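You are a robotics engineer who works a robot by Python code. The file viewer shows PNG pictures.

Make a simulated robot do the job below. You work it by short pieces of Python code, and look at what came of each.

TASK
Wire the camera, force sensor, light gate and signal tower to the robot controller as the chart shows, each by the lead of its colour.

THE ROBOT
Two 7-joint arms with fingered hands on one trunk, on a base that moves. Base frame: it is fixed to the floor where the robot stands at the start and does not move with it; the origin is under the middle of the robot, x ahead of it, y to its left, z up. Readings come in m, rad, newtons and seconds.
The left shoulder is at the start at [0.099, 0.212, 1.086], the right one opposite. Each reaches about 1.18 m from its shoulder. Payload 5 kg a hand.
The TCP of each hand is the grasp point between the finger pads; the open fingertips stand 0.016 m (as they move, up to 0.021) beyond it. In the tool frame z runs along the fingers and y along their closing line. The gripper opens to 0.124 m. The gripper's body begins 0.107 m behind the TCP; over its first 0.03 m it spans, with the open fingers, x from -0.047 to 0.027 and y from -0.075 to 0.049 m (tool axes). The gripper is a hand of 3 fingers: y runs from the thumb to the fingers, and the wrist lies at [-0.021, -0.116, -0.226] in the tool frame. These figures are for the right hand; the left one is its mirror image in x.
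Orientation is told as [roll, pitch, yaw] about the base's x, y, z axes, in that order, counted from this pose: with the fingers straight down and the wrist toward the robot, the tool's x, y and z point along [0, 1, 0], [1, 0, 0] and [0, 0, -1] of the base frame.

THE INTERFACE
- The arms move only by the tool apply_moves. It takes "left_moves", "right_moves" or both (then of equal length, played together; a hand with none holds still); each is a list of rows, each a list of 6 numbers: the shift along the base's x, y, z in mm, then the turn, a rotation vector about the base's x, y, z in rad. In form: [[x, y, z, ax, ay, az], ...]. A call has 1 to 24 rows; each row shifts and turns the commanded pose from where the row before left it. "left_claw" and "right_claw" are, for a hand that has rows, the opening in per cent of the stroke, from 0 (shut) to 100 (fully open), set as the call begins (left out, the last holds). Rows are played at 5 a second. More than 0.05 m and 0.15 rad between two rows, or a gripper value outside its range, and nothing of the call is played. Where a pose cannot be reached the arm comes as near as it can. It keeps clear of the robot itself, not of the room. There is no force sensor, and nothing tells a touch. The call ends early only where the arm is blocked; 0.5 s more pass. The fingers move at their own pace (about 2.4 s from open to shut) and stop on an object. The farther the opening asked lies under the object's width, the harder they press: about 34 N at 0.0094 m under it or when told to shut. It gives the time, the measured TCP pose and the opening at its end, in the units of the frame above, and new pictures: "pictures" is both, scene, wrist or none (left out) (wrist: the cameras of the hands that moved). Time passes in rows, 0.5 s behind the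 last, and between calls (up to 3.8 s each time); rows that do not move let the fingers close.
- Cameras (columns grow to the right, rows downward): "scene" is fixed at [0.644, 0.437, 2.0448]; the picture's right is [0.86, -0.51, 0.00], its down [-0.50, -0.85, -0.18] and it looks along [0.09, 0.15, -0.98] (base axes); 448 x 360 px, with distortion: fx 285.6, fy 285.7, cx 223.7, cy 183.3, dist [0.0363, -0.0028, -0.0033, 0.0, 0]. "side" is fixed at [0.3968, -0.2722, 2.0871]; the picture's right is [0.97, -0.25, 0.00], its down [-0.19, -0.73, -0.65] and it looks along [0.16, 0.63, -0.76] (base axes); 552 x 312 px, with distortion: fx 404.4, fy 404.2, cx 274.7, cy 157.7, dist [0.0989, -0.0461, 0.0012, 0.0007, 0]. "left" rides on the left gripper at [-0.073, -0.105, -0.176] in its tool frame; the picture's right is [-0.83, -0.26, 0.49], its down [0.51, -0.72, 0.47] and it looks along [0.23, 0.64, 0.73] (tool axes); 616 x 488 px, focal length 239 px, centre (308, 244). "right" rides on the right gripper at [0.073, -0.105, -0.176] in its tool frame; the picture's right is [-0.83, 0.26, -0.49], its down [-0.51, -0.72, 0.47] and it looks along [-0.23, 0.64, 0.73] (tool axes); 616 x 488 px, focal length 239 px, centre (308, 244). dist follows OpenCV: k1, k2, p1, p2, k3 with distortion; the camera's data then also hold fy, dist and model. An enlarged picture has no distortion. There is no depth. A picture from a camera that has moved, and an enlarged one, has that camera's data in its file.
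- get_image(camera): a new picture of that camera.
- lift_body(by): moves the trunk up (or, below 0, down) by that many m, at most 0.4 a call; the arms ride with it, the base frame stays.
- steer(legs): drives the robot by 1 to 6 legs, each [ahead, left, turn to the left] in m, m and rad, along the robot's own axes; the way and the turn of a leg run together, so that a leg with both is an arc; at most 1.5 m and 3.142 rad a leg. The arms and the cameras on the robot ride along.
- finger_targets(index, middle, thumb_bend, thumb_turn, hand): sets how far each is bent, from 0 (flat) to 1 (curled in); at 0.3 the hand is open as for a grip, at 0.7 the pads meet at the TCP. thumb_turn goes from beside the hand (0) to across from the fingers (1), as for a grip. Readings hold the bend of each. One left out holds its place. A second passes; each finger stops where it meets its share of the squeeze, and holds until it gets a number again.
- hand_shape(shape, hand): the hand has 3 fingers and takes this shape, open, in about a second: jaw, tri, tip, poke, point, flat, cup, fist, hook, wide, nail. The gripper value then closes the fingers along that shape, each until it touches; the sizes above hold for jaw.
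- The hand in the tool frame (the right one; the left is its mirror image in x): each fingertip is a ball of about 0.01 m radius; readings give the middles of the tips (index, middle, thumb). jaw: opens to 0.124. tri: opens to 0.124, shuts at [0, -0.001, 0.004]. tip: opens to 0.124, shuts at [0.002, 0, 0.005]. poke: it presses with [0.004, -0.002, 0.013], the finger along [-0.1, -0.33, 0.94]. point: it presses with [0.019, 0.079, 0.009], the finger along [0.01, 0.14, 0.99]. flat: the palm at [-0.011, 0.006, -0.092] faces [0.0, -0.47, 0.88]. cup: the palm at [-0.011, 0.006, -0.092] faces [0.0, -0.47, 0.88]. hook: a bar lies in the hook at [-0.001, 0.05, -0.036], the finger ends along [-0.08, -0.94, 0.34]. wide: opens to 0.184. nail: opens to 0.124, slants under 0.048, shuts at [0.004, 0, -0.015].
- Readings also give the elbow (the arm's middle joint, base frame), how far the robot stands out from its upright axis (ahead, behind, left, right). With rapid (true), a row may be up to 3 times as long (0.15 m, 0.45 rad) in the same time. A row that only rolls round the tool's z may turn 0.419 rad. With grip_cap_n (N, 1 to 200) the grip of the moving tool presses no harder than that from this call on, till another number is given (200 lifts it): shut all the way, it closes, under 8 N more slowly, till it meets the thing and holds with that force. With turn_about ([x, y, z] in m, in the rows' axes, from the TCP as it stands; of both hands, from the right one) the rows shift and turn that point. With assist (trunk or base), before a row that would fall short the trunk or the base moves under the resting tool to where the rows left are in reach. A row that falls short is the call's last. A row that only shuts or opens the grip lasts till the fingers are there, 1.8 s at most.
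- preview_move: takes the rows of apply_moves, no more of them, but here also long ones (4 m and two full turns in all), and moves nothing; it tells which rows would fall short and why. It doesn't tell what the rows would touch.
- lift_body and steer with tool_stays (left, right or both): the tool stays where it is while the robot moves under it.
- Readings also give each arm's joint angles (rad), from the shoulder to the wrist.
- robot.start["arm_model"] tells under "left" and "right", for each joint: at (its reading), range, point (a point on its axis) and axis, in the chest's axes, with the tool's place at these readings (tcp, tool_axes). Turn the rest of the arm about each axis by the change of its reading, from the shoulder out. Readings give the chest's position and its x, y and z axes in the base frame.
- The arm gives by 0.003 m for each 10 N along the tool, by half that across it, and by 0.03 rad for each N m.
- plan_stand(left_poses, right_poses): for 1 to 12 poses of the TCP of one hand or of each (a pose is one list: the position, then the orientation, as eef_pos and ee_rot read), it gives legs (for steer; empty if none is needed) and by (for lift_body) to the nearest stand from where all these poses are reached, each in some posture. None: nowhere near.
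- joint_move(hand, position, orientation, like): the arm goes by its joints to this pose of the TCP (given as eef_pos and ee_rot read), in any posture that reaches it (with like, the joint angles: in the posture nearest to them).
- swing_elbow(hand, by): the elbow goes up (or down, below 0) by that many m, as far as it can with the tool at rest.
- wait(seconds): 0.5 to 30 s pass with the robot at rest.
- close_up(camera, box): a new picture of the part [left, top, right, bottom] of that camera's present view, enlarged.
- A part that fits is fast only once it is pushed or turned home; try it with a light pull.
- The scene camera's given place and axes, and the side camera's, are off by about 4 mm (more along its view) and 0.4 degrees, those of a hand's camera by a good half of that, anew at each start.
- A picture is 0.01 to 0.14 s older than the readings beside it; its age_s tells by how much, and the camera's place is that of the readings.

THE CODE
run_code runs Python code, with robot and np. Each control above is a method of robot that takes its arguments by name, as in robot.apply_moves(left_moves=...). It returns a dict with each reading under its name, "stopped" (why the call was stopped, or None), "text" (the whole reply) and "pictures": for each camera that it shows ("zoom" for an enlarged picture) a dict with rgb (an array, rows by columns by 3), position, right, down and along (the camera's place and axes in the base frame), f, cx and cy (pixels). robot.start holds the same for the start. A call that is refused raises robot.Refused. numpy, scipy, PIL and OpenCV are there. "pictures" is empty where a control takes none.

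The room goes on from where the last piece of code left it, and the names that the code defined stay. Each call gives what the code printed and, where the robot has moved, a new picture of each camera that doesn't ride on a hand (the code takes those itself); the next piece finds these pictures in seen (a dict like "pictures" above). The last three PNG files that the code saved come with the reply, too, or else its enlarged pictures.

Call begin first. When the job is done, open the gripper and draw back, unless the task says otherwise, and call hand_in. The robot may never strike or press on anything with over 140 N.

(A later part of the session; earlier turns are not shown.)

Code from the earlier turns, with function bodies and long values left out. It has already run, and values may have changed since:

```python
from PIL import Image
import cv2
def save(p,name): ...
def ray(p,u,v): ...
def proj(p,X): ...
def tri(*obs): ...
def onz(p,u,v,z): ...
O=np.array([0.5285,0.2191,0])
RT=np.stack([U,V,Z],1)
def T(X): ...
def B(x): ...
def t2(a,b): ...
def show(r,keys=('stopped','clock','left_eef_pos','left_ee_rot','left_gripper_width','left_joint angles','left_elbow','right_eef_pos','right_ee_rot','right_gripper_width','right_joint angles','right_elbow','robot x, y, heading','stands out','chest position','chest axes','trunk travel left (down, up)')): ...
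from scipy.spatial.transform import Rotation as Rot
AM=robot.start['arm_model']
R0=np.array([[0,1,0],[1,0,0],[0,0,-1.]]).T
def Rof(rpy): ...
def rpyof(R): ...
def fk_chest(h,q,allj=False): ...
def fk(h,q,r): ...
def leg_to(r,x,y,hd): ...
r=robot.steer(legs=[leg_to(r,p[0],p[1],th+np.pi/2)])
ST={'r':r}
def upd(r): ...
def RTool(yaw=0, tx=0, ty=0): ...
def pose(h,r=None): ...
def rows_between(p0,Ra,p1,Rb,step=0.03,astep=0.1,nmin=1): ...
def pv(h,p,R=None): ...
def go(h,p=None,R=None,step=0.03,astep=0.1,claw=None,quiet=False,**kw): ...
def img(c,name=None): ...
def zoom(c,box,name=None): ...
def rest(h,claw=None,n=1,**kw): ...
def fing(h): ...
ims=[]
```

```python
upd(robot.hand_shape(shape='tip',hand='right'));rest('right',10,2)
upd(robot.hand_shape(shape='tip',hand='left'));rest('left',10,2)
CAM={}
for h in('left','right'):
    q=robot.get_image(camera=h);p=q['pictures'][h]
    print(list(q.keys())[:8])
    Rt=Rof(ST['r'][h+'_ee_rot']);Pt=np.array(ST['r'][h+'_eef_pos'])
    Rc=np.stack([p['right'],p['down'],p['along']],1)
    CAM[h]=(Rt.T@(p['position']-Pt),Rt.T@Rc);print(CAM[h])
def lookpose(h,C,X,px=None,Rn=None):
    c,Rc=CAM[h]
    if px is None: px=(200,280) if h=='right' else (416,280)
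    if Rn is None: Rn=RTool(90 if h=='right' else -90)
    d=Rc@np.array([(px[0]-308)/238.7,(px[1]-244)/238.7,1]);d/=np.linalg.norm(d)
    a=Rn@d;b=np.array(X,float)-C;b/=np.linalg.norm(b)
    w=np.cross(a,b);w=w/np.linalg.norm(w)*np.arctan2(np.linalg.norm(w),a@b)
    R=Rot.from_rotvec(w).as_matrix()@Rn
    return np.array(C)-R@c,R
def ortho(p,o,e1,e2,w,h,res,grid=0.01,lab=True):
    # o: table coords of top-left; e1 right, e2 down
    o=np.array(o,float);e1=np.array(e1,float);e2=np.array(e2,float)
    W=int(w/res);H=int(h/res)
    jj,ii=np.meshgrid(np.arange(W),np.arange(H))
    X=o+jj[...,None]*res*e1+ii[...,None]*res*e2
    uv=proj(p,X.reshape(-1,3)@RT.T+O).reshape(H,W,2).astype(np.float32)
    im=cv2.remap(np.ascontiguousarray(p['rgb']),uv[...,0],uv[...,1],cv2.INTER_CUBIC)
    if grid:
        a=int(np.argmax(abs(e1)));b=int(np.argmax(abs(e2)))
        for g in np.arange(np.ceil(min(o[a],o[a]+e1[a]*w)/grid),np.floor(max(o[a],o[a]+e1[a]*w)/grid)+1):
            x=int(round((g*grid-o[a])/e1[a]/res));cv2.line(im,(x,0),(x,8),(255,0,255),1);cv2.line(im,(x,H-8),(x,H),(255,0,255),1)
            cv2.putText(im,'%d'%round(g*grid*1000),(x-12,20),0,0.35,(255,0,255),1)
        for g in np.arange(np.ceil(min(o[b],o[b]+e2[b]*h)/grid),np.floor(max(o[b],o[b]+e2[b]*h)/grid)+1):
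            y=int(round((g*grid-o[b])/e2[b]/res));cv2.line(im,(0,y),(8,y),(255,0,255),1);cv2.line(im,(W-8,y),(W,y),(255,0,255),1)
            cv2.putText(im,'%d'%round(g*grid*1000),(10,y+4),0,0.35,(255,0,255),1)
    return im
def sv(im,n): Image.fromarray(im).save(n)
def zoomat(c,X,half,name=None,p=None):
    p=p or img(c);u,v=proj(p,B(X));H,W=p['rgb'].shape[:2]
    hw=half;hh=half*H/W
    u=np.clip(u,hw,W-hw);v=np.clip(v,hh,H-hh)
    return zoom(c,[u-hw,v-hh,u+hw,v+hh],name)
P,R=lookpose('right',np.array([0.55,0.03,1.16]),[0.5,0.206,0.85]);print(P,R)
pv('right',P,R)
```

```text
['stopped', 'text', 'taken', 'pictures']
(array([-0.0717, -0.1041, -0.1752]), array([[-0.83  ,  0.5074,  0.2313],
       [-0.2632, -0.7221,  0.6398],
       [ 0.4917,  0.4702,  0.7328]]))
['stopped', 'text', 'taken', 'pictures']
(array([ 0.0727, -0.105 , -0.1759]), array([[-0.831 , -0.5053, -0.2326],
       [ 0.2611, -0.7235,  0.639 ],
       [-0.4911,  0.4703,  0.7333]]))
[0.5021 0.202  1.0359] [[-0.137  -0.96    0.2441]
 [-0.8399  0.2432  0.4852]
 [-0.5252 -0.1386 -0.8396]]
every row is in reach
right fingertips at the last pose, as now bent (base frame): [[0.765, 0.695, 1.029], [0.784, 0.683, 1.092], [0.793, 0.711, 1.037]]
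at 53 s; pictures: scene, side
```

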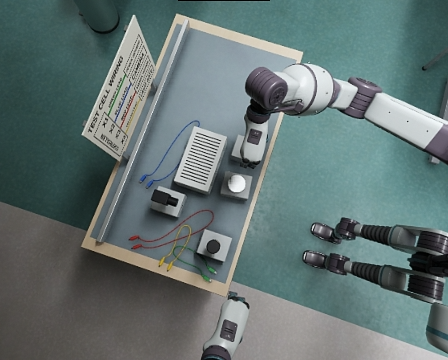

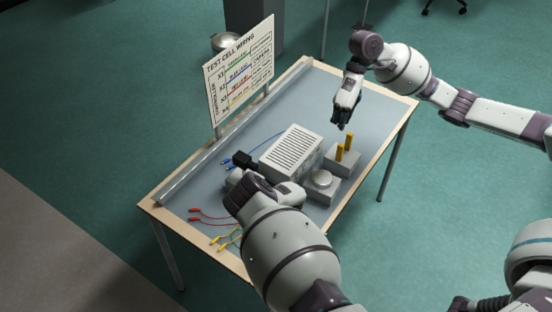

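```python
P,R=lookpose('right',np.array([0.55,0.03,1.14]),[0.5,0.206,0.85])
go('right',P,R);upd(robot.wait(seconds=0.5))
v1=img('right','a.png')
z1=zoomat('right',[0.5,0.206,0.85],110,'b.png')
sv(ortho(z1,[0.36,0.206,0.92],[1,0,0],[0,0,-1],0.28,0.13,0.00025),'c.png')
```

```text
right at [0.5049 0.21   1.0208] err mm [ 3.2378  4.4292 -0.4914] rot deg [-0.1  -0.13 -0.09] w 0.0129 q [1.096, 0.524, -0.705, 1.703, 0.853, -1.257, -0.82]
at 56 s; pictures: scene, side, a.png, b.png, c.png
```

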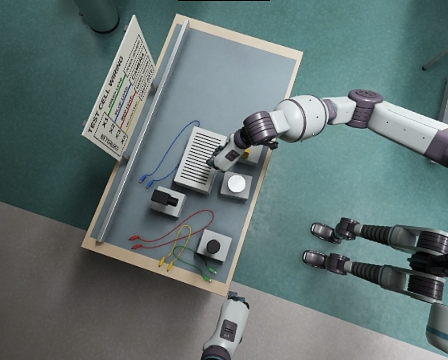

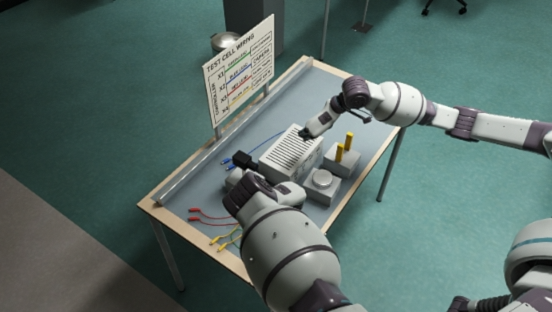

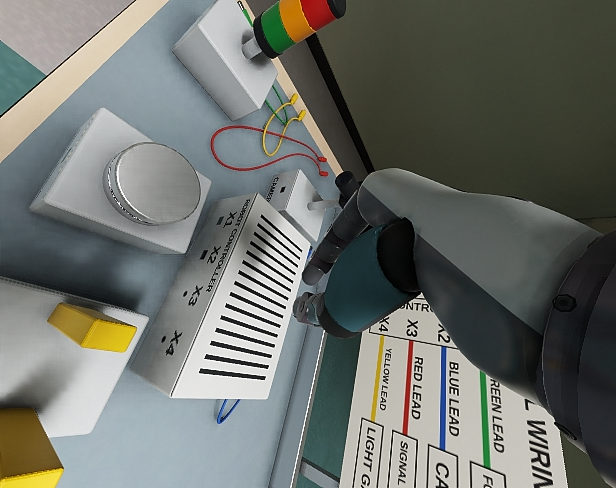

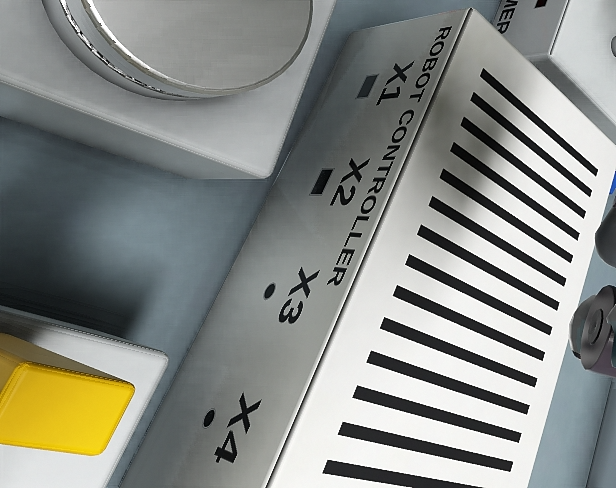

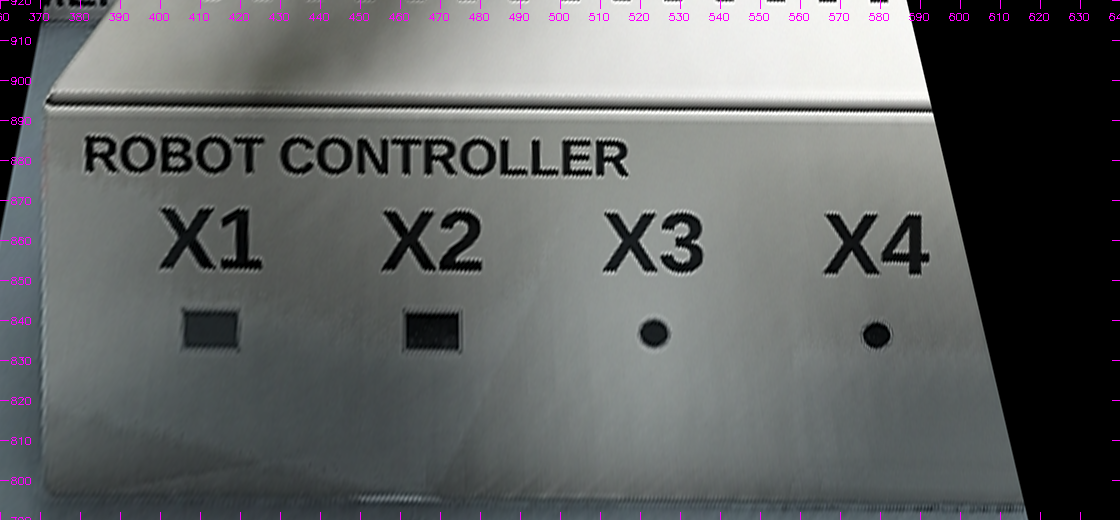

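```python
print(P,pose('right')[0])
for i in range(3):
    upd(robot.wait(seconds=1));print(pose('right')[0],ST['r']['chest position'],pose('left')[0])
rest('right');print(pose('right')[0])
go('right',P,R);upd(robot.wait(seconds=1));print(pose('right')[0])
go('right',P,R);upd(robot.wait(seconds=1));print(pose('right')[0])
print(ST['r']['text'])
```

```text
[0.5017 0.2056 1.0213] [0.5038 0.21   1.0205]
[0.5038 0.2098 1.0207] [1.1933, 0.0258, 1.3444] [0.0467 0.0001 1.2022]
[0.5038 0.2098 1.0207] [1.1933, 0.0258, 1.3444] [0.0467 0.0001 1.2022]
[0.5038 0.2098 1.0207] [1.1933, 0.0258, 1.3444] [0.0467 0.0001 1.2022]
[0.5038 0.2098 1.0207]
right at [0.502  0.2046 1.0212] err mm [ 0.3149 -0.9695 -0.0914] rot deg [-0.05  0.09 -0.09] w 0.0129 q [1.091, 0.525, -0.707, 1.721, 0.846, -1.26, -0.81]
[0.5019 0.205  1.0213]
right at [0.5009 0.2052 1.0216] err mm [-0.7909 -0.4153  0.3086] rot deg [-0.05  0.09 -0.09] w 0.0129 q [1.091, 0.525, -0.707, 1.721, 0.846, -1.26, -0.808]
[0.501  0.2052 1.0216]
clock: 62.0
left_eef_pos: [0.5638, 0.2496, 1.2022]
left_ee_rot: [-0.002, 0.0, 0.714]
left_gripper_width: 0.0117
left_shape: tip
left_bend: [0.64, 0.93, 0.66, 1.0]
left_fingertips: [[-0.003, 0.0171, 0.0056], [0.0133, -0.0039, -0.0562], [0.0, -0.0169, 0.0046]]
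left_joint angles: [-0.396, 2.044, 0.588, 1.796, 2.534, -1.11, -1.283]
left_elbow: [0.5882, -0.2255, 1.5048]
right_eef_pos: [0.7749, 0.7012, 1.0216]
right_ee_rot: [-0.582, 0.12, -2.69]
right_gripper_width: 0.0129
right_shape: tip
right_bend: [0.65, 0.93, 0.66, 1.0]
right_fingertips: [[0.0027, 0.0161, 0.0048], [-0.0129, -0.0034, -0.0564], [0.0, -0.0173, 0.0035]]
right_joint angles: [1.091, 0.525, -0.707, 1.721, 0.846, -1.26, -0.808]
right_elbow: [1.3066, 0.5668, 1.07]
trunk travel left (down, up): [-0.525, 0.039]
robot x, y, heading: [1.2053, 0.0107, 2.256]
stands out: [0.829, 0.26, 0.721, 0.527]
chest position: [1.1933, 0.0258, 1.3444]
chest axes: [[-0.6091, 0.746, -0.2692], [-0.7746, -0.6324, 0.0], [-0.1702, 0.2085, 0.9631]]
at 62 s; pictures: scene, side
```

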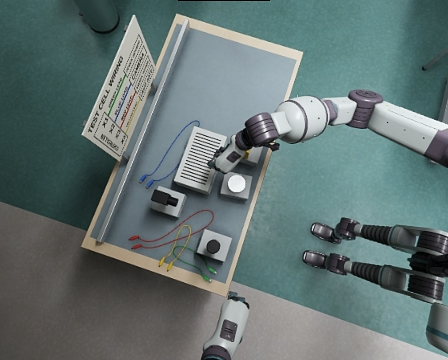

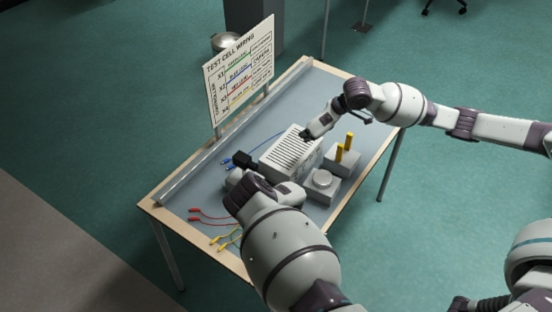

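```python
CMD={h:pose(h) for h in('left','right')}
def go(h,p=None,R=None,step=0.03,astep=0.1,claw=None,quiet=False,settle=0,**kw):
    p0,Ra=CMD[h]
    p=p0 if p is None else np.asarray(p,float);R=Ra if R is None else R
    rows=rows_between(p0,Ra,p,R,step,astep)+[[0.]*6]*settle
    ok=True
    for i in range(0,len(rows),24):
        a={h+'_moves':rows[i:i+24]};a.update(kw)
        if claw is not None:a[h+'_claw']=claw
        r=upd(robot.apply_moves(**a))
        if r['stopped']: print('STOPPED',r['stopped']);ok=False;break
    p1,Rb=pose(h)
    CMD[h]=(p.copy(),R.copy()) if ok else (p1,Rb)
    if not quiet or not ok: print(h,'at',p1,'err mm',((p1-p)*1000).round(1),'rot deg',np.degrees(Rot.from_matrix(Rb@R.T).as_rotvec()).round(2),'w',r[h+'_gripper_width'],'q',np.round(r[h+'_joint angles'],2))
    if not ok: raise RuntimeError('stopped')
    return r
def dgo(h,d,**kw): return go(h,CMD[h][0]+np.array(d)/1000.,None,**kw)
VIEWS=[]
def survey(h,C,X,px=None,Rn=None,targets=(),half=55):
    P,R=lookpose(h,np.array(C),X,px,Rn);assert P[2]>0.99 or P[1]<-0.03,P
    go(h,P,R,settle=2)
    v={'h':h,'full':img(h),'pose':pose(h),'z':[]}
    for t in targets: v['z'].append(zoomat(h,t,half,p=v['full']))
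    VIEWS.append(v);return v
TG=[[0.44,0.206,0.85],[0.55,0.206,0.85]]
v=survey('right',[0.53,0.17,1.2],[0.5,0.19,0.85],targets=TG)
save(v['full'],'a.png')
sv(ortho(v['full'],[0.33,0.26,0.865],[1,0,0],[0,-1,0],0.36,0.26,0.0004),'b.png')
v=survey('right',[0.42,0.0,1.12],[0.48,0.206,0.85],targets=TG)
save(v['full'],'c.png')
```

```text
right at [0.4819 0.264  1.0123] err mm [ 0.3 -1.9  1.3] rot deg [ 0.13 -0.27  0.1 ] w 0.0129 q [ 1.4   0.27 -0.79  1.07  1.1  -1.58 -1.06]
right at [0.4267 0.1872 1.0136] err mm [-1.  -2.5 -0.5] rot deg [ 0.16 -0.37 -0.19] w 0.0129 q [ 1.2   0.4  -1.    1.75  0.45 -1.45 -0.56]
at 66 s; pictures: scene, side, a.png, b.png, c.png
```

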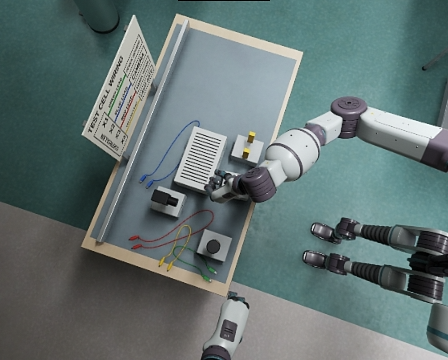

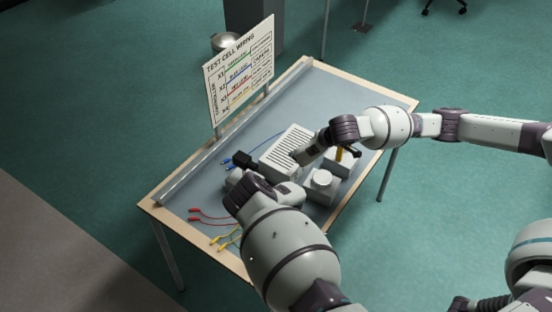

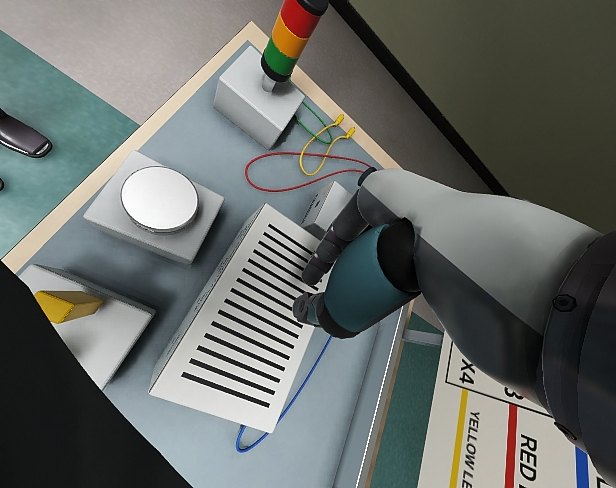

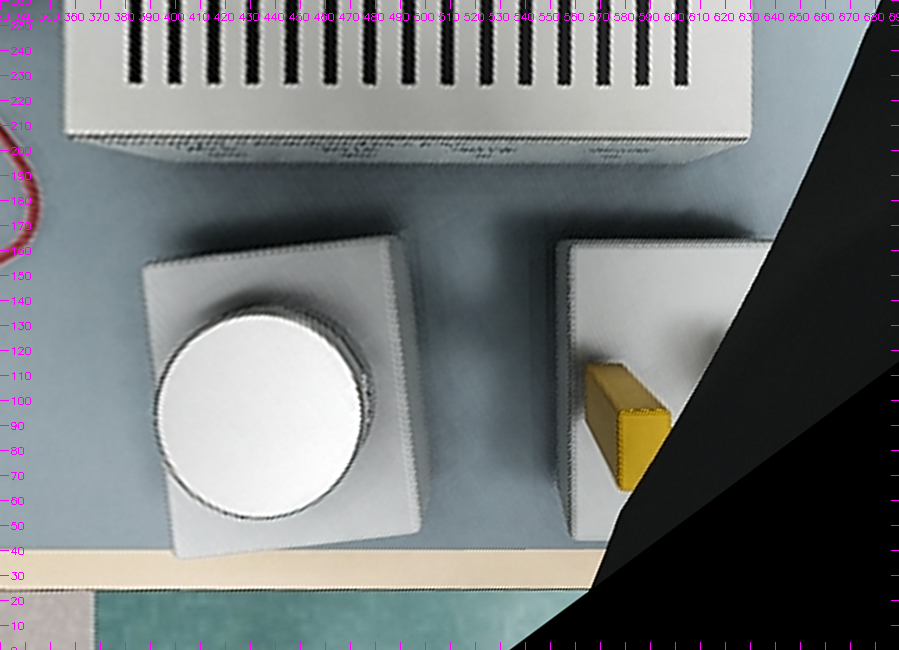

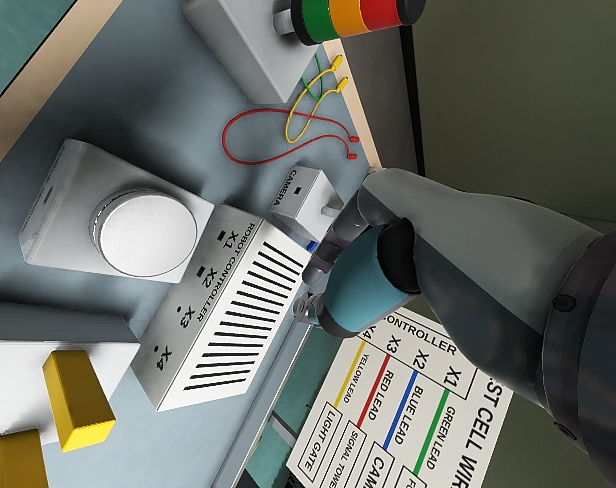

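```python
go('right',[0.60,0.05,1.15],RTool(90))
v=survey('left',[0.0,0.15,1.22],[0.07,0.22,0.81],px=(430,300),targets=[[0.06,0.1,0.81],[0.045,0.28,0.81],[0.085,0.43,0.81]],half=52)
save(v['full'],'a.png')
sv(ortho(v['full'],[-0.03,0.5,0.808],[1,0,0],[0,-1,0],0.42,0.5,0.0005,grid=0.02),'b.png')
sv(np.hstack([ortho(v['z'][0],[0.01,0.15,0.808],[1,0,0],[0,-1,0],0.1,0.1,0.0002),ortho(v['z'][1],[0.0,0.33,0.808],[1,0,0],[0,-1,0],0.1,0.1,0.0002)]),'c.png')
```

```text
right at [0.5993 0.0462 1.1503] err mm [-0.7 -3.8  0.3] rot deg [0.69 0.11 0.06] w 0.0129 q [ 1.18  0.7  -0.5   1.75  1.62 -1.75 -0.77]
left at [0.0776 0.2664 1.0531] err mm [ 1.1  0.9 -1.2] rot deg [-0.12 -0.23 -0.14] w 0.0117 q [-1.01  2.43  0.88  1.17  2.53 -0.89 -1.53]
at 71 s; pictures: scene, side, a.png, b.png, c.png
```

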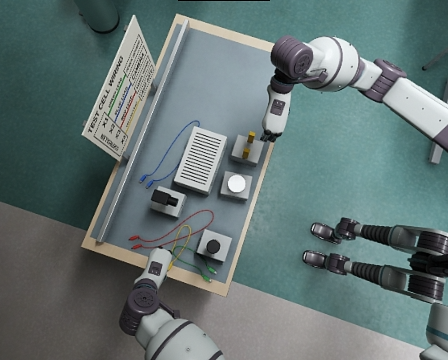

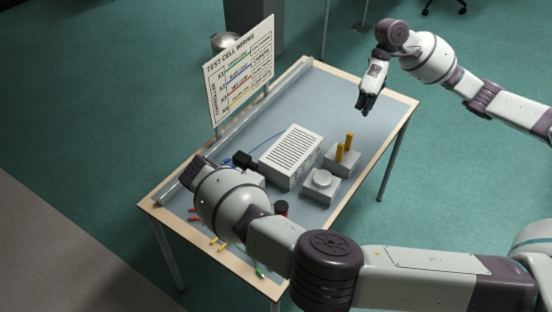

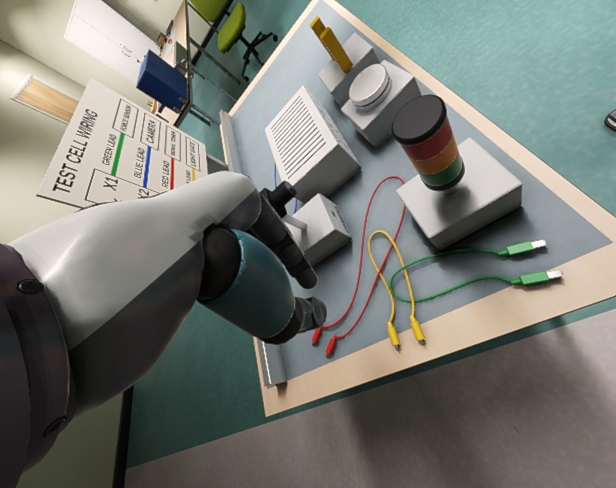

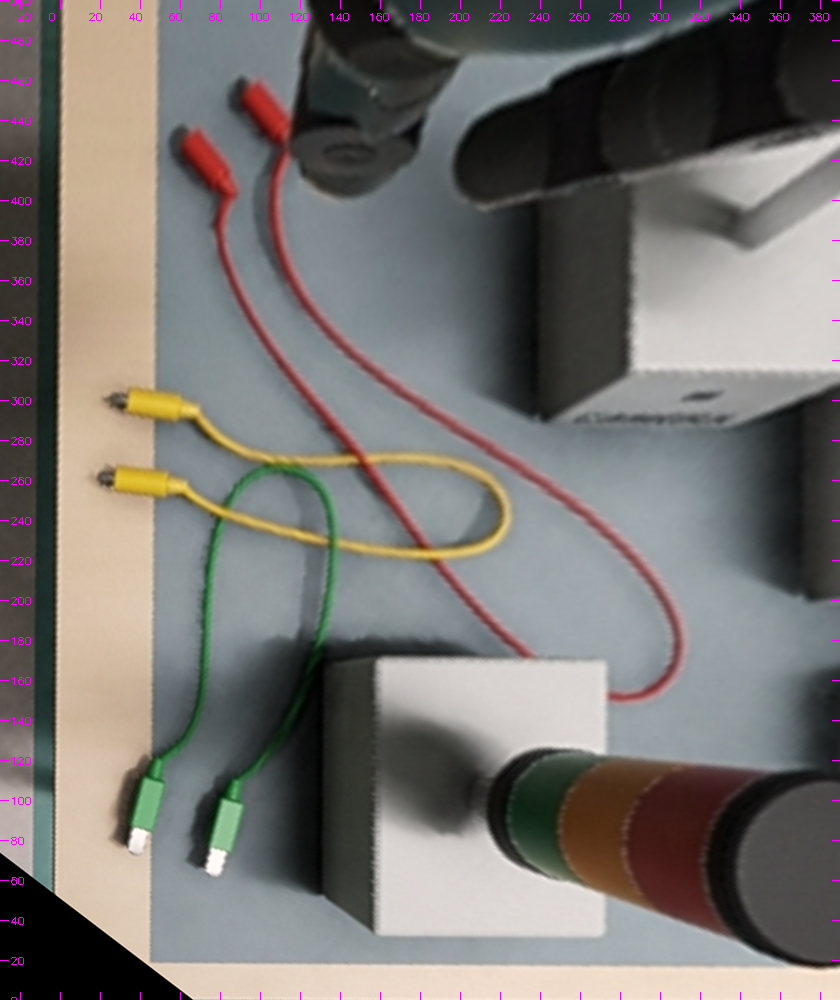

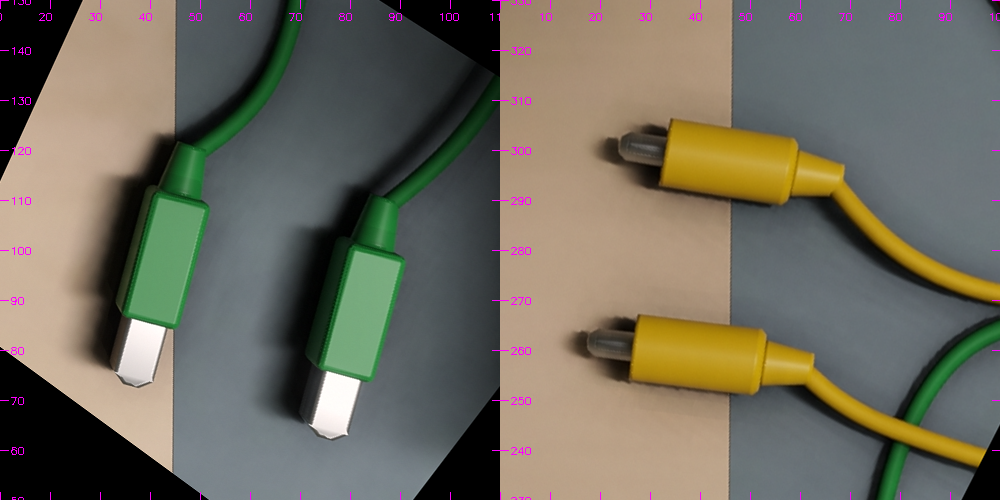

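```python
go('left',[0.0,0.1,1.12],RTool(-90))
P,R=lookpose('left',np.array([0.0,-0.14,0.98]),[0.06,0.08,0.81],px=(430,300));print(P,R)
pv('left',P,R)
P,R=lookpose('right',np.array([0.55,-0.2,0.97]),[0.5,0.05,0.84],px=(180,300));print(P,R)
pv('right',P,R)
sv(ortho(VIEWS[1]['z'][0],[0.39,0.206,0.87],[1,0,0],[0,0,-1],0.11,0.06,0.0001),'a.png')
save(VIEWS[1]['z'][0],'b.png')
```

```text
left at [0.0025 0.1048 1.1182] err mm [ 2.5  4.8 -1.8] rot deg [-0.06 -0.11 -0.32] w 0.0117 q [-0.81  2.13  0.85  1.44  2.53 -1.18 -1.47]
[0.0661 0.0621 0.9421] [[-0.2529  0.9631 -0.0915]
 [ 0.5826  0.2272  0.7804]
 [ 0.7724  0.144  -0.6186]]
every row is in reach
left fingertips at the last pose, as now bent (base frame): [[0.548, 0.321, 0.94], [0.564, 0.276, 0.988], [0.529, 0.294, 0.938]]
[0.4929 0.0097 0.9728] [[-0.2858 -0.9502  0.1241]
 [-0.4134  0.2391  0.8786]
 [-0.8646  0.1998 -0.4611]]
every row is in reach
right fingertips at the last pose, as now bent (base frame): [[0.878, 0.544, 0.972], [0.924, 0.515, 1.01], [0.908, 0.559, 0.969]]
at 73 s; pictures: scene, side, a.png, b.png
```

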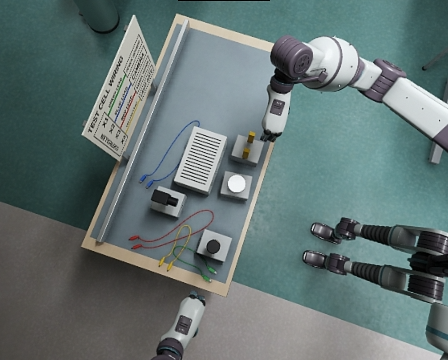

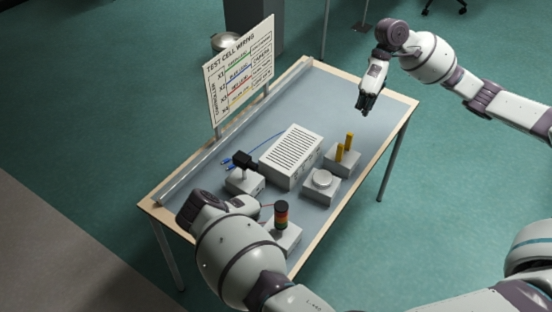

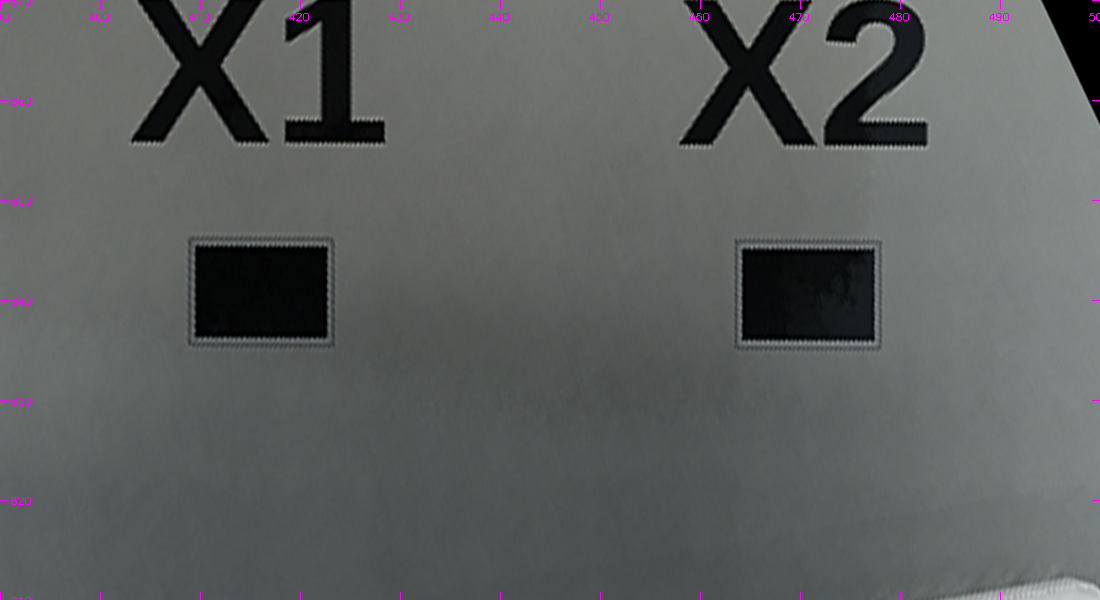

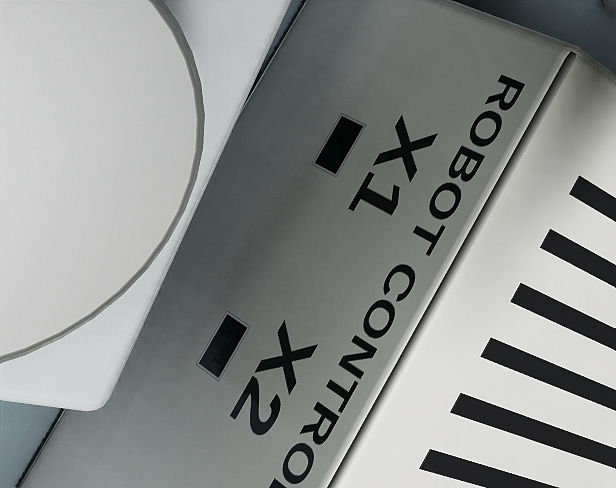

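```python
def survey(h,C,X,px=None,Rn=None,targets=(),half=52,zmin=0.99):
    P,R=lookpose(h,np.array(C),X,px,Rn);assert P[2]>zmin or P[1]<-0.03,P
    go(h,P,R,settle=2)
    v={'h':h,'full':img(h),'pose':pose(h),'z':[]}
    for t in targets: v['z'].append(zoomat(h,t,half,p=v['full']))
    VIEWS.append(v);return v
def vview(p,X,fov_m=0.1,size=600,up=(0,0,1),aspect=0.8):
    # upright virtual view from the picture's own place toward table point X
    C=T(p['position']);a=np.array(X,float)-C;d=np.linalg.norm(a);a/=d
    rt=np.cross(a,up);rt/=np.linalg.norm(rt);dn=np.cross(a,rt)
    W=size;H=int(size*aspect);f=size*d/fov_m
    jj,ii=np.meshgrid(np.arange(W),np.arange(H))
    D=a+((jj-W/2)/f)[...,None]*rt+((ii-H/2)/f)[...,None]*dn
    uv=proj(p,(C+D.reshape(-1,3))@RT.T+O).reshape(H,W,2).astype(np.float32)
    im=cv2.remap(np.ascontiguousarray(p['rgb']),uv[...,0],uv[...,1],cv2.INTER_CUBIC)
    return {'rgb':im,'position':np.array(p['position']),'right':RT@rt,'down':RT@dn,'along':RT@a,'f':f,'cx':W/2,'cy':H/2}
v=survey('left',[-0.02,-0.16,0.98],[0.06,0.08,0.81],px=(430,300),targets=[[0.06,0.09,0.81],[0.185,0.055,0.84]],zmin=0.93)
save(vview(v['z'][0],[0.06,0.09,0.81],0.09,900),'a.png')
save(vview(v['z'][1],[0.185,0.055,0.84],0.1,700),'b.png')
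go('right',[0.55,-0.05,1.1])
v=survey('right',[0.55,-0.24,0.97],[0.5,0.05,0.84],px=(180,300),targets=[[0.45,0.045,0.84],[0.61,0.045,0.84]],zmin=0.95)
sv(np.hstack([vview(v['z'][0],[0.45,0.045,0.84],0.1,600)['rgb'],vview(v['z'][1],[0.61,0.045,0.84],0.1,600)['rgb']]),'c.png')
```

```text
left at [0.0559 0.0415 0.9514] err mm [ 4.  -0.4 -1.5] rot deg [ 0.08 -0.06 -0.18] w 0.0117 q [-1.06  1.79  0.66  2.08  1.92  0.31 -1.54]
right at [ 0.5498 -0.0508  1.1009] err mm [-0.2 -0.8  0.9] rot deg [ 0.57 -0.23 -0.06] w 0.0129 q [ 1.    0.76 -0.49  2.05  1.59 -1.65 -0.62]
right at [ 0.497  -0.0297  0.9845] err mm [-0.1 -0.1 -0.1] rot deg [ 0.29 -0.22 -0.18] w 0.0129 q [ 0.17  0.6  -0.42  2.37  0.1  -0.63 -0.74]
at 80 s; pictures: scene, side, a.png, b.png, c.png
```

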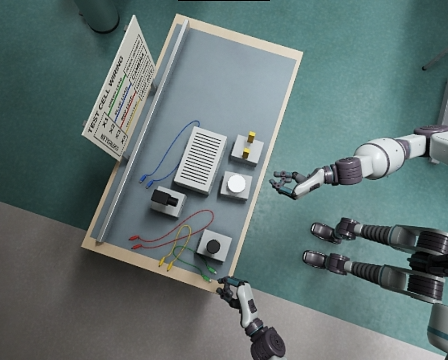

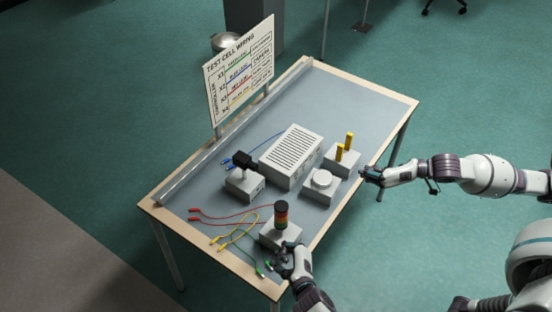

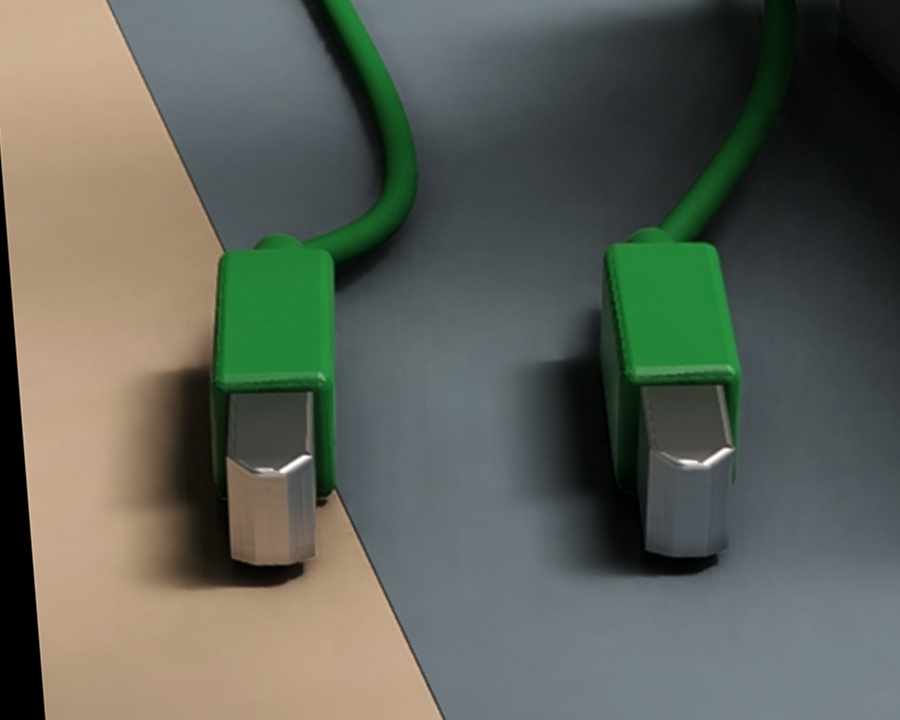

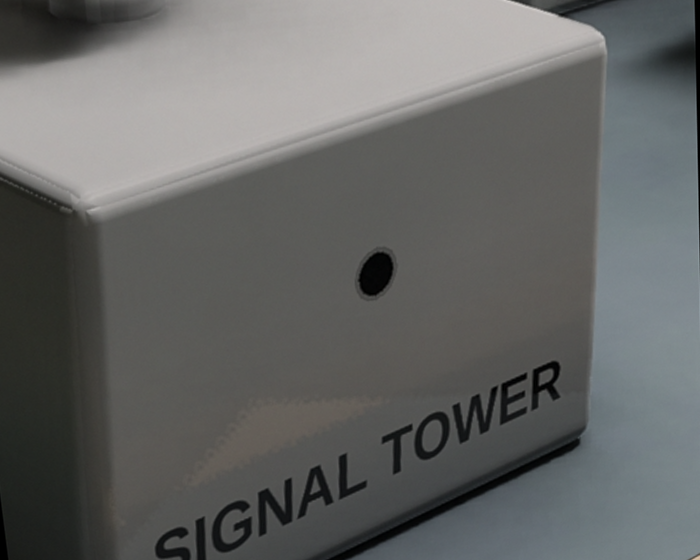

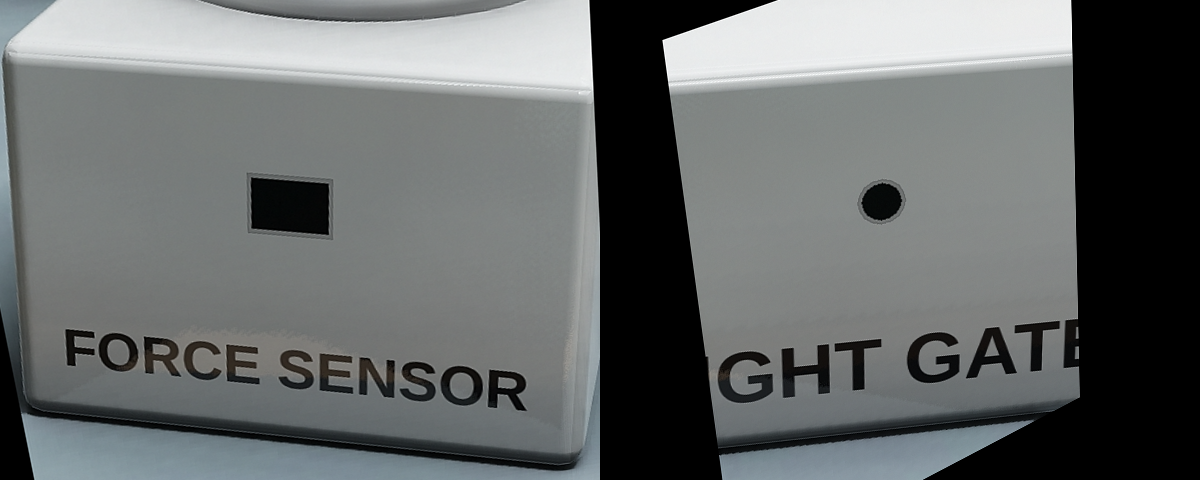

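```python
OBS={'table':('box',[0.585,0.31,0.785],[0.585,0.31,0.015],0),'ctl':('box',[0.496,0.276,0.848],[0.125,0.071,0.05],0),
'force':('box',[0.444,0.102,0.832],[0.05,0.06,0.034],6),'disc':('cyl',[0.446,0.102,0.886],0.037,0.021),
'gate':('box',[0.609,0.104,0.832],[0.05,0.06,0.034],0),'post1':('box',[0.572,0.106,0.91],[0.01,0.012,0.05],0),'post2':('box',[0.643,0.106,0.91],[0.01,0.012,0.05],0),
'cam':('box',[0.29,0.348,0.832],[0.05,0.06,0.034],0),'camhead':('box',[0.29,0.34,0.93],[0.025,0.055,0.05],0),
'tower':('box',[0.184,0.113,0.832],[0.05,0.06,0.034],0),'col':('cyl',[0.184,0.113,0.94],0.026,0.08),
'chart':('box',[0.575,0.565,1.11],[0.21,0.012,0.145],0),'rail':('box',[0.585,0.55,0.83],[0.56,0.012,0.03],0)}
def sdf(X,skip=()):
    X=np.atleast_2d(X);out={}
    for n,o in OBS.items():
        if n in skip: continue
        d=X-np.array(o[1])
        if o[0]=='box':
            d=d@Rot.from_euler('z',o[3],degrees=True).as_matrix();q=abs(d)-np.array(o[2])
        else: q=np.stack([np.hypot(d[:,0],d[:,1])-o[2],abs(d[:,2])-o[3]],1)
        out[n]=np.linalg.norm(np.maximum(q,0),axis=1)+np.minimum(q.max(1),0)
    return out
def chestT(r=None):
    r=r or ST['r'];return T(r['chest position']),RT.T@np.array(r['chest axes']).T
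def ik(h,P,R,q0,ch=None,it=60):
    c,C=ch or chestT();Pc=C.T@(P-c);Rc=C.T@R;q=np.array(q0,float);rg=np.array(AM[h]['range'])
    for _ in range(it):
        p,RR,pts,axs=fk_chest(h,q,True)
        e=np.r_[Pc-p,0.3*Rot.from_matrix(Rc@RR.T).as_rotvec()]
        if np.linalg.norm(e)<2e-4:break
        J=np.vstack([np.cross(axs,p-pts).T,0.3*axs.T])
        m=np.minimum(q-rg[:,0],rg[:,1]-q);W=np.clip(m/0.3,0.03,1)
        dq=W*((J*W).T@np.linalg.solve((J*W)@(J*W).T+1e-4*np.eye(6),e))
        dq*=min(1,0.3/abs(dq).max());q=np.clip(q+dq,rg[:,0]+0.01,rg[:,1]-0.01)
    return q,np.linalg.norm(e)
HS=[([0.002,0.012,0.003],0.012,'tips'),([0.002,-0.012,0.003],0.012,'tips'),([0.006,0.035,-0.03],0.015,'idx'),([-0.014,0.045,-0.04],0.015,'mid'),([-0.013,0.01,-0.04],0.014,'mid'),([0,-0.04,-0.025],0.016,'thumb'),([0,-0.05,-0.065],0.026,'thumb'),
([-0.003,0.03,-0.095],0.032,'palm'),([-0.005,-0.03,-0.125],0.04,'palm'),([-0.012,-0.07,-0.17],0.04,'palm'),([-0.021,-0.116,-0.226],0.055,'wrist'),([0.075,-0.108,-0.18],0.022,'cam')]
def spheres(h,P,R,q=None,ch=None):
    s=np.array([1 if h=='right' else -1,1,1]);out=[(P+R@(np.array(c)*s),r,n) for c,r,n in HS]
    if q is not None:
        c,C=ch or chestT();_,_,pts,_=fk_chest(h,q,True);pts=pts@C.T+c
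        for t in np.linspace(0,1,7): out.append((pts[3]*(1-t)+pts[5]*t,0.075 if 0.4<t<0.9 else 0.06,'fore'))
        for t in np.linspace(0.3,0.9,4): out.append((pts[1]*(1-t)+pts[3]*t,0.06,'upper'))
    return out
def clear(h,P,R,q=None,ch=None,skip=(),parts=None):
    sp=[s for s in spheres(h,P,R,q,ch) if not parts or s[2] not in parts];X=np.array([s[0] for s in sp]);rr=np.array([s[1] for s in sp])
    best=(9,)
    for n,d in sdf(X,skip).items():
        i=np.argmin(d-rr)
        if d[i]-rr[i]<best[0]:best=(round(float(d[i]-rr[i]),4),n,sp[i][2])
    return best
def armgap(sa,sb):
    return min((round(float(np.linalg.norm(a[0]-b[0])-a[1]-b[1]),3),a[2],b[2]) for a in sa for b in sb)
def check(h,P,R,start=None,q0=None,pr=True,**kw):
    p0,Ra=start or CMD[h];q=np.array(q0 if q0 is not None else ST['r'][h+'_joint angles']);P=np.array(P,float)
    w=Rot.from_matrix(R@Ra.T).as_rotvec();n=max(2,int(np.linalg.norm(P-p0)/0.03),int(np.linalg.norm(w)/0.15))
    o='left' if h=='right' else 'right';so=spheres(o,*CMD[o],ST['r'][o+'_joint angles'])
    best=(9,);em=0;ag=(9,)
    for t in np.linspace(0,1,n+1)[1:]:
        p=p0+(P-p0)*t;RR=Rot.from_rotvec(w*t).as_matrix()@Ra
        q,e=ik(h,p,RR,q);em=max(em,e);best=min(best,clear(h,p,RR,q,**kw));ag=min(ag,armgap(spheres(h,p,RR,q),so))
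    if pr:print('check',h,best,'ikerr %.4f'%em,'arms',ag,'q',q.round(2))
    return best,em,q,ag
def sgo(h,P,R=None,margin=0.02,**kw):
    R=CMD[h][1] if R is None else R
    b,e,q,ag=check(h,P,R,pr=False)
    if b[0]<margin or ag[0]<0.01: raise RuntimeError('clearance %s %s'%(b,ag))
    if e>0.003: print('ik warn',e)
    return go(h,P,R,**kw)
sgo('right',[0.42,-0.08,1.12],RTool(90))
upd(robot.hand_shape(shape='nail',hand='right'));rest('right',10,2)
sgo('left',[0.03,-0.05,1.1])
P,R=lookpose('left',np.array([0.08,-0.1,1.17]),[0.42,-0.08,1.17],px=(420,200),Rn=RTool(-90));print(P,R)
check('left',P,R);pv('left',P,R)
```

```text
right at [ 0.4171 -0.0806  1.1198] err mm [-2.9 -0.6 -0.2] rot deg [ 0.23 -0.57  0.06] w 0.0129 q [ 1.06  0.51 -0.58  2.13  1.43 -1.72 -0.37]
ik warn 0.035768958887127174
left at [ 0.036  -0.0467  1.0991] err mm [ 6.   3.3 -0.9] rot deg [ 0.08 -0.06 -0.18] w 0.0117 q [ 0.09  2.08 -0.48  2.37  1.79  0.48 -1.19]
[0.2544 0.0237 1.1396] [[-0.2814  0.5671  0.7741]
 [ 0.956   0.2355  0.175 ]
 [-0.083   0.7893 -0.6084]]
check left (0.1152, 'col', 'thumb') ikerr 0.0001 arms (0.117, 'tips', 'mid') q [-0.65  2.36  0.24  1.94  1.16  0.99  0.48]
every row is in reach
left fingertips at the last pose, as now bent (base frame): [[0.715, 0.409, 1.149], [0.666, 0.367, 1.17], [0.702, 0.392, 1.124]]
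at 91 s; pictures: scene, side
```

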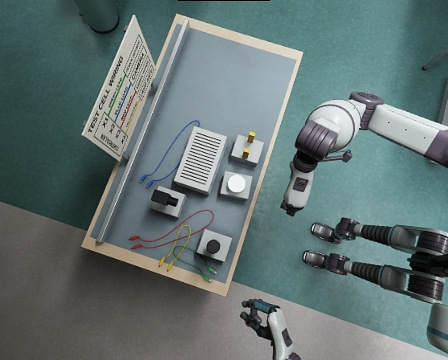

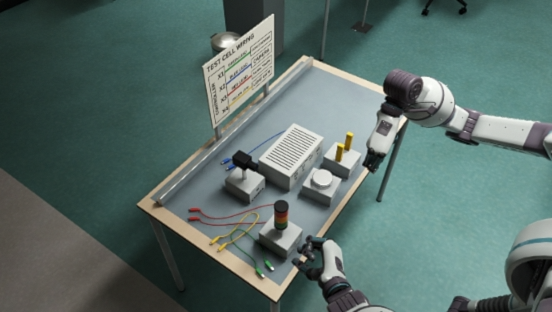

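```python
sgo('left',P,R,settle=2)
def toolortho(p,h,plane,w=0.16,hh=0.2,res=0.00033,off=0,top=-0.17,pos=None):
    Pt,Rt=pos or pose(h);a={'x':0,'y':1}[plane];e1=Rt[:,a];e2=Rt[:,2]
    o=Pt-e1*w/2+e2*top+Rt[:,1-a]*off
    im=ortho(p,o,e1,e2,w,hh,res,grid=0)
    for g in np.arange(-0.2,0.2,0.01):
        x=int(round((g+w/2)/res));y=int(round((g-top)/res));k=int(round(g*1000))
        cv2.line(im,(x,0),(x,8),(255,0,255),1);cv2.line(im,(0,y),(8,y),(255,0,255),1)
        if k%20==0 or res<0.0002:
            cv2.putText(im,'%d'%k,(x-10,20),0,0.35,(255,0,255),1);cv2.putText(im,'%d'%k,(10,y+4),0,0.35,(255,0,255),1)
        for g2 in np.arange(-0.2,0.2,0.01): cv2.circle(im,(x,int(round((g2-top)/res))),1,(255,255,0) if k and round(g2*1000) else (255,0,0),-1)
    return im
def handshot(plane,off=0):
    Pt,Rt=pose('right');z=zoomat('left',Pt+Rt[:,2]*-0.05,90)
    return toolortho(z,'right',plane,w=0.16,hh=0.16,top=-0.13,res=0.00027,off=off)
a1=handshot('x',0.02)
upd(robot.hand_shape(shape='tip',hand='right'));rest('right',10,2)
a2=handshot('x',0.02)
sv(np.hstack([a1,a2]),'a.png')
sgo('right',[0.42,-0.08,1.12],RTool(0),settle=2)
b2=handshot('y')
upd(robot.hand_shape(shape='nail',hand='right'));rest('right',10,2)
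b1=handshot('y')
sv(np.hstack([b1,b2]),'b.png')
rest('right',20,2);c1=handshot('y');rest('right',0,2);c2=handshot('y');sv(np.hstack([c1,c2]),'c.png');fing('right')
```

```text
left at [0.2564 0.0232 1.1379] err mm [ 1.9 -0.6 -1.7] rot deg [ 0.25 -0.17  0.15] w 0.0116 q [-0.69  2.31  0.3   1.94  1.12  0.95  0.49]
right at [ 0.4187 -0.081   1.1208] err mm [-1.3 -1.   0.8] rot deg [ 0.11 -0.06  0.09] w 0.0114 q [ 1.39  0.61 -1.09  2.4   0.76 -1.94  1.38]
nail 0.0001 [0.76, 0.94, 0.55, 1.0] [[0.0074, 0.0063, -0.0142], [-0.0123, -0.0045, -0.0586], [0.0025, -0.009, -0.0161]]
at 109 s; pictures: scene, side, a.png, b.png, c.png
```

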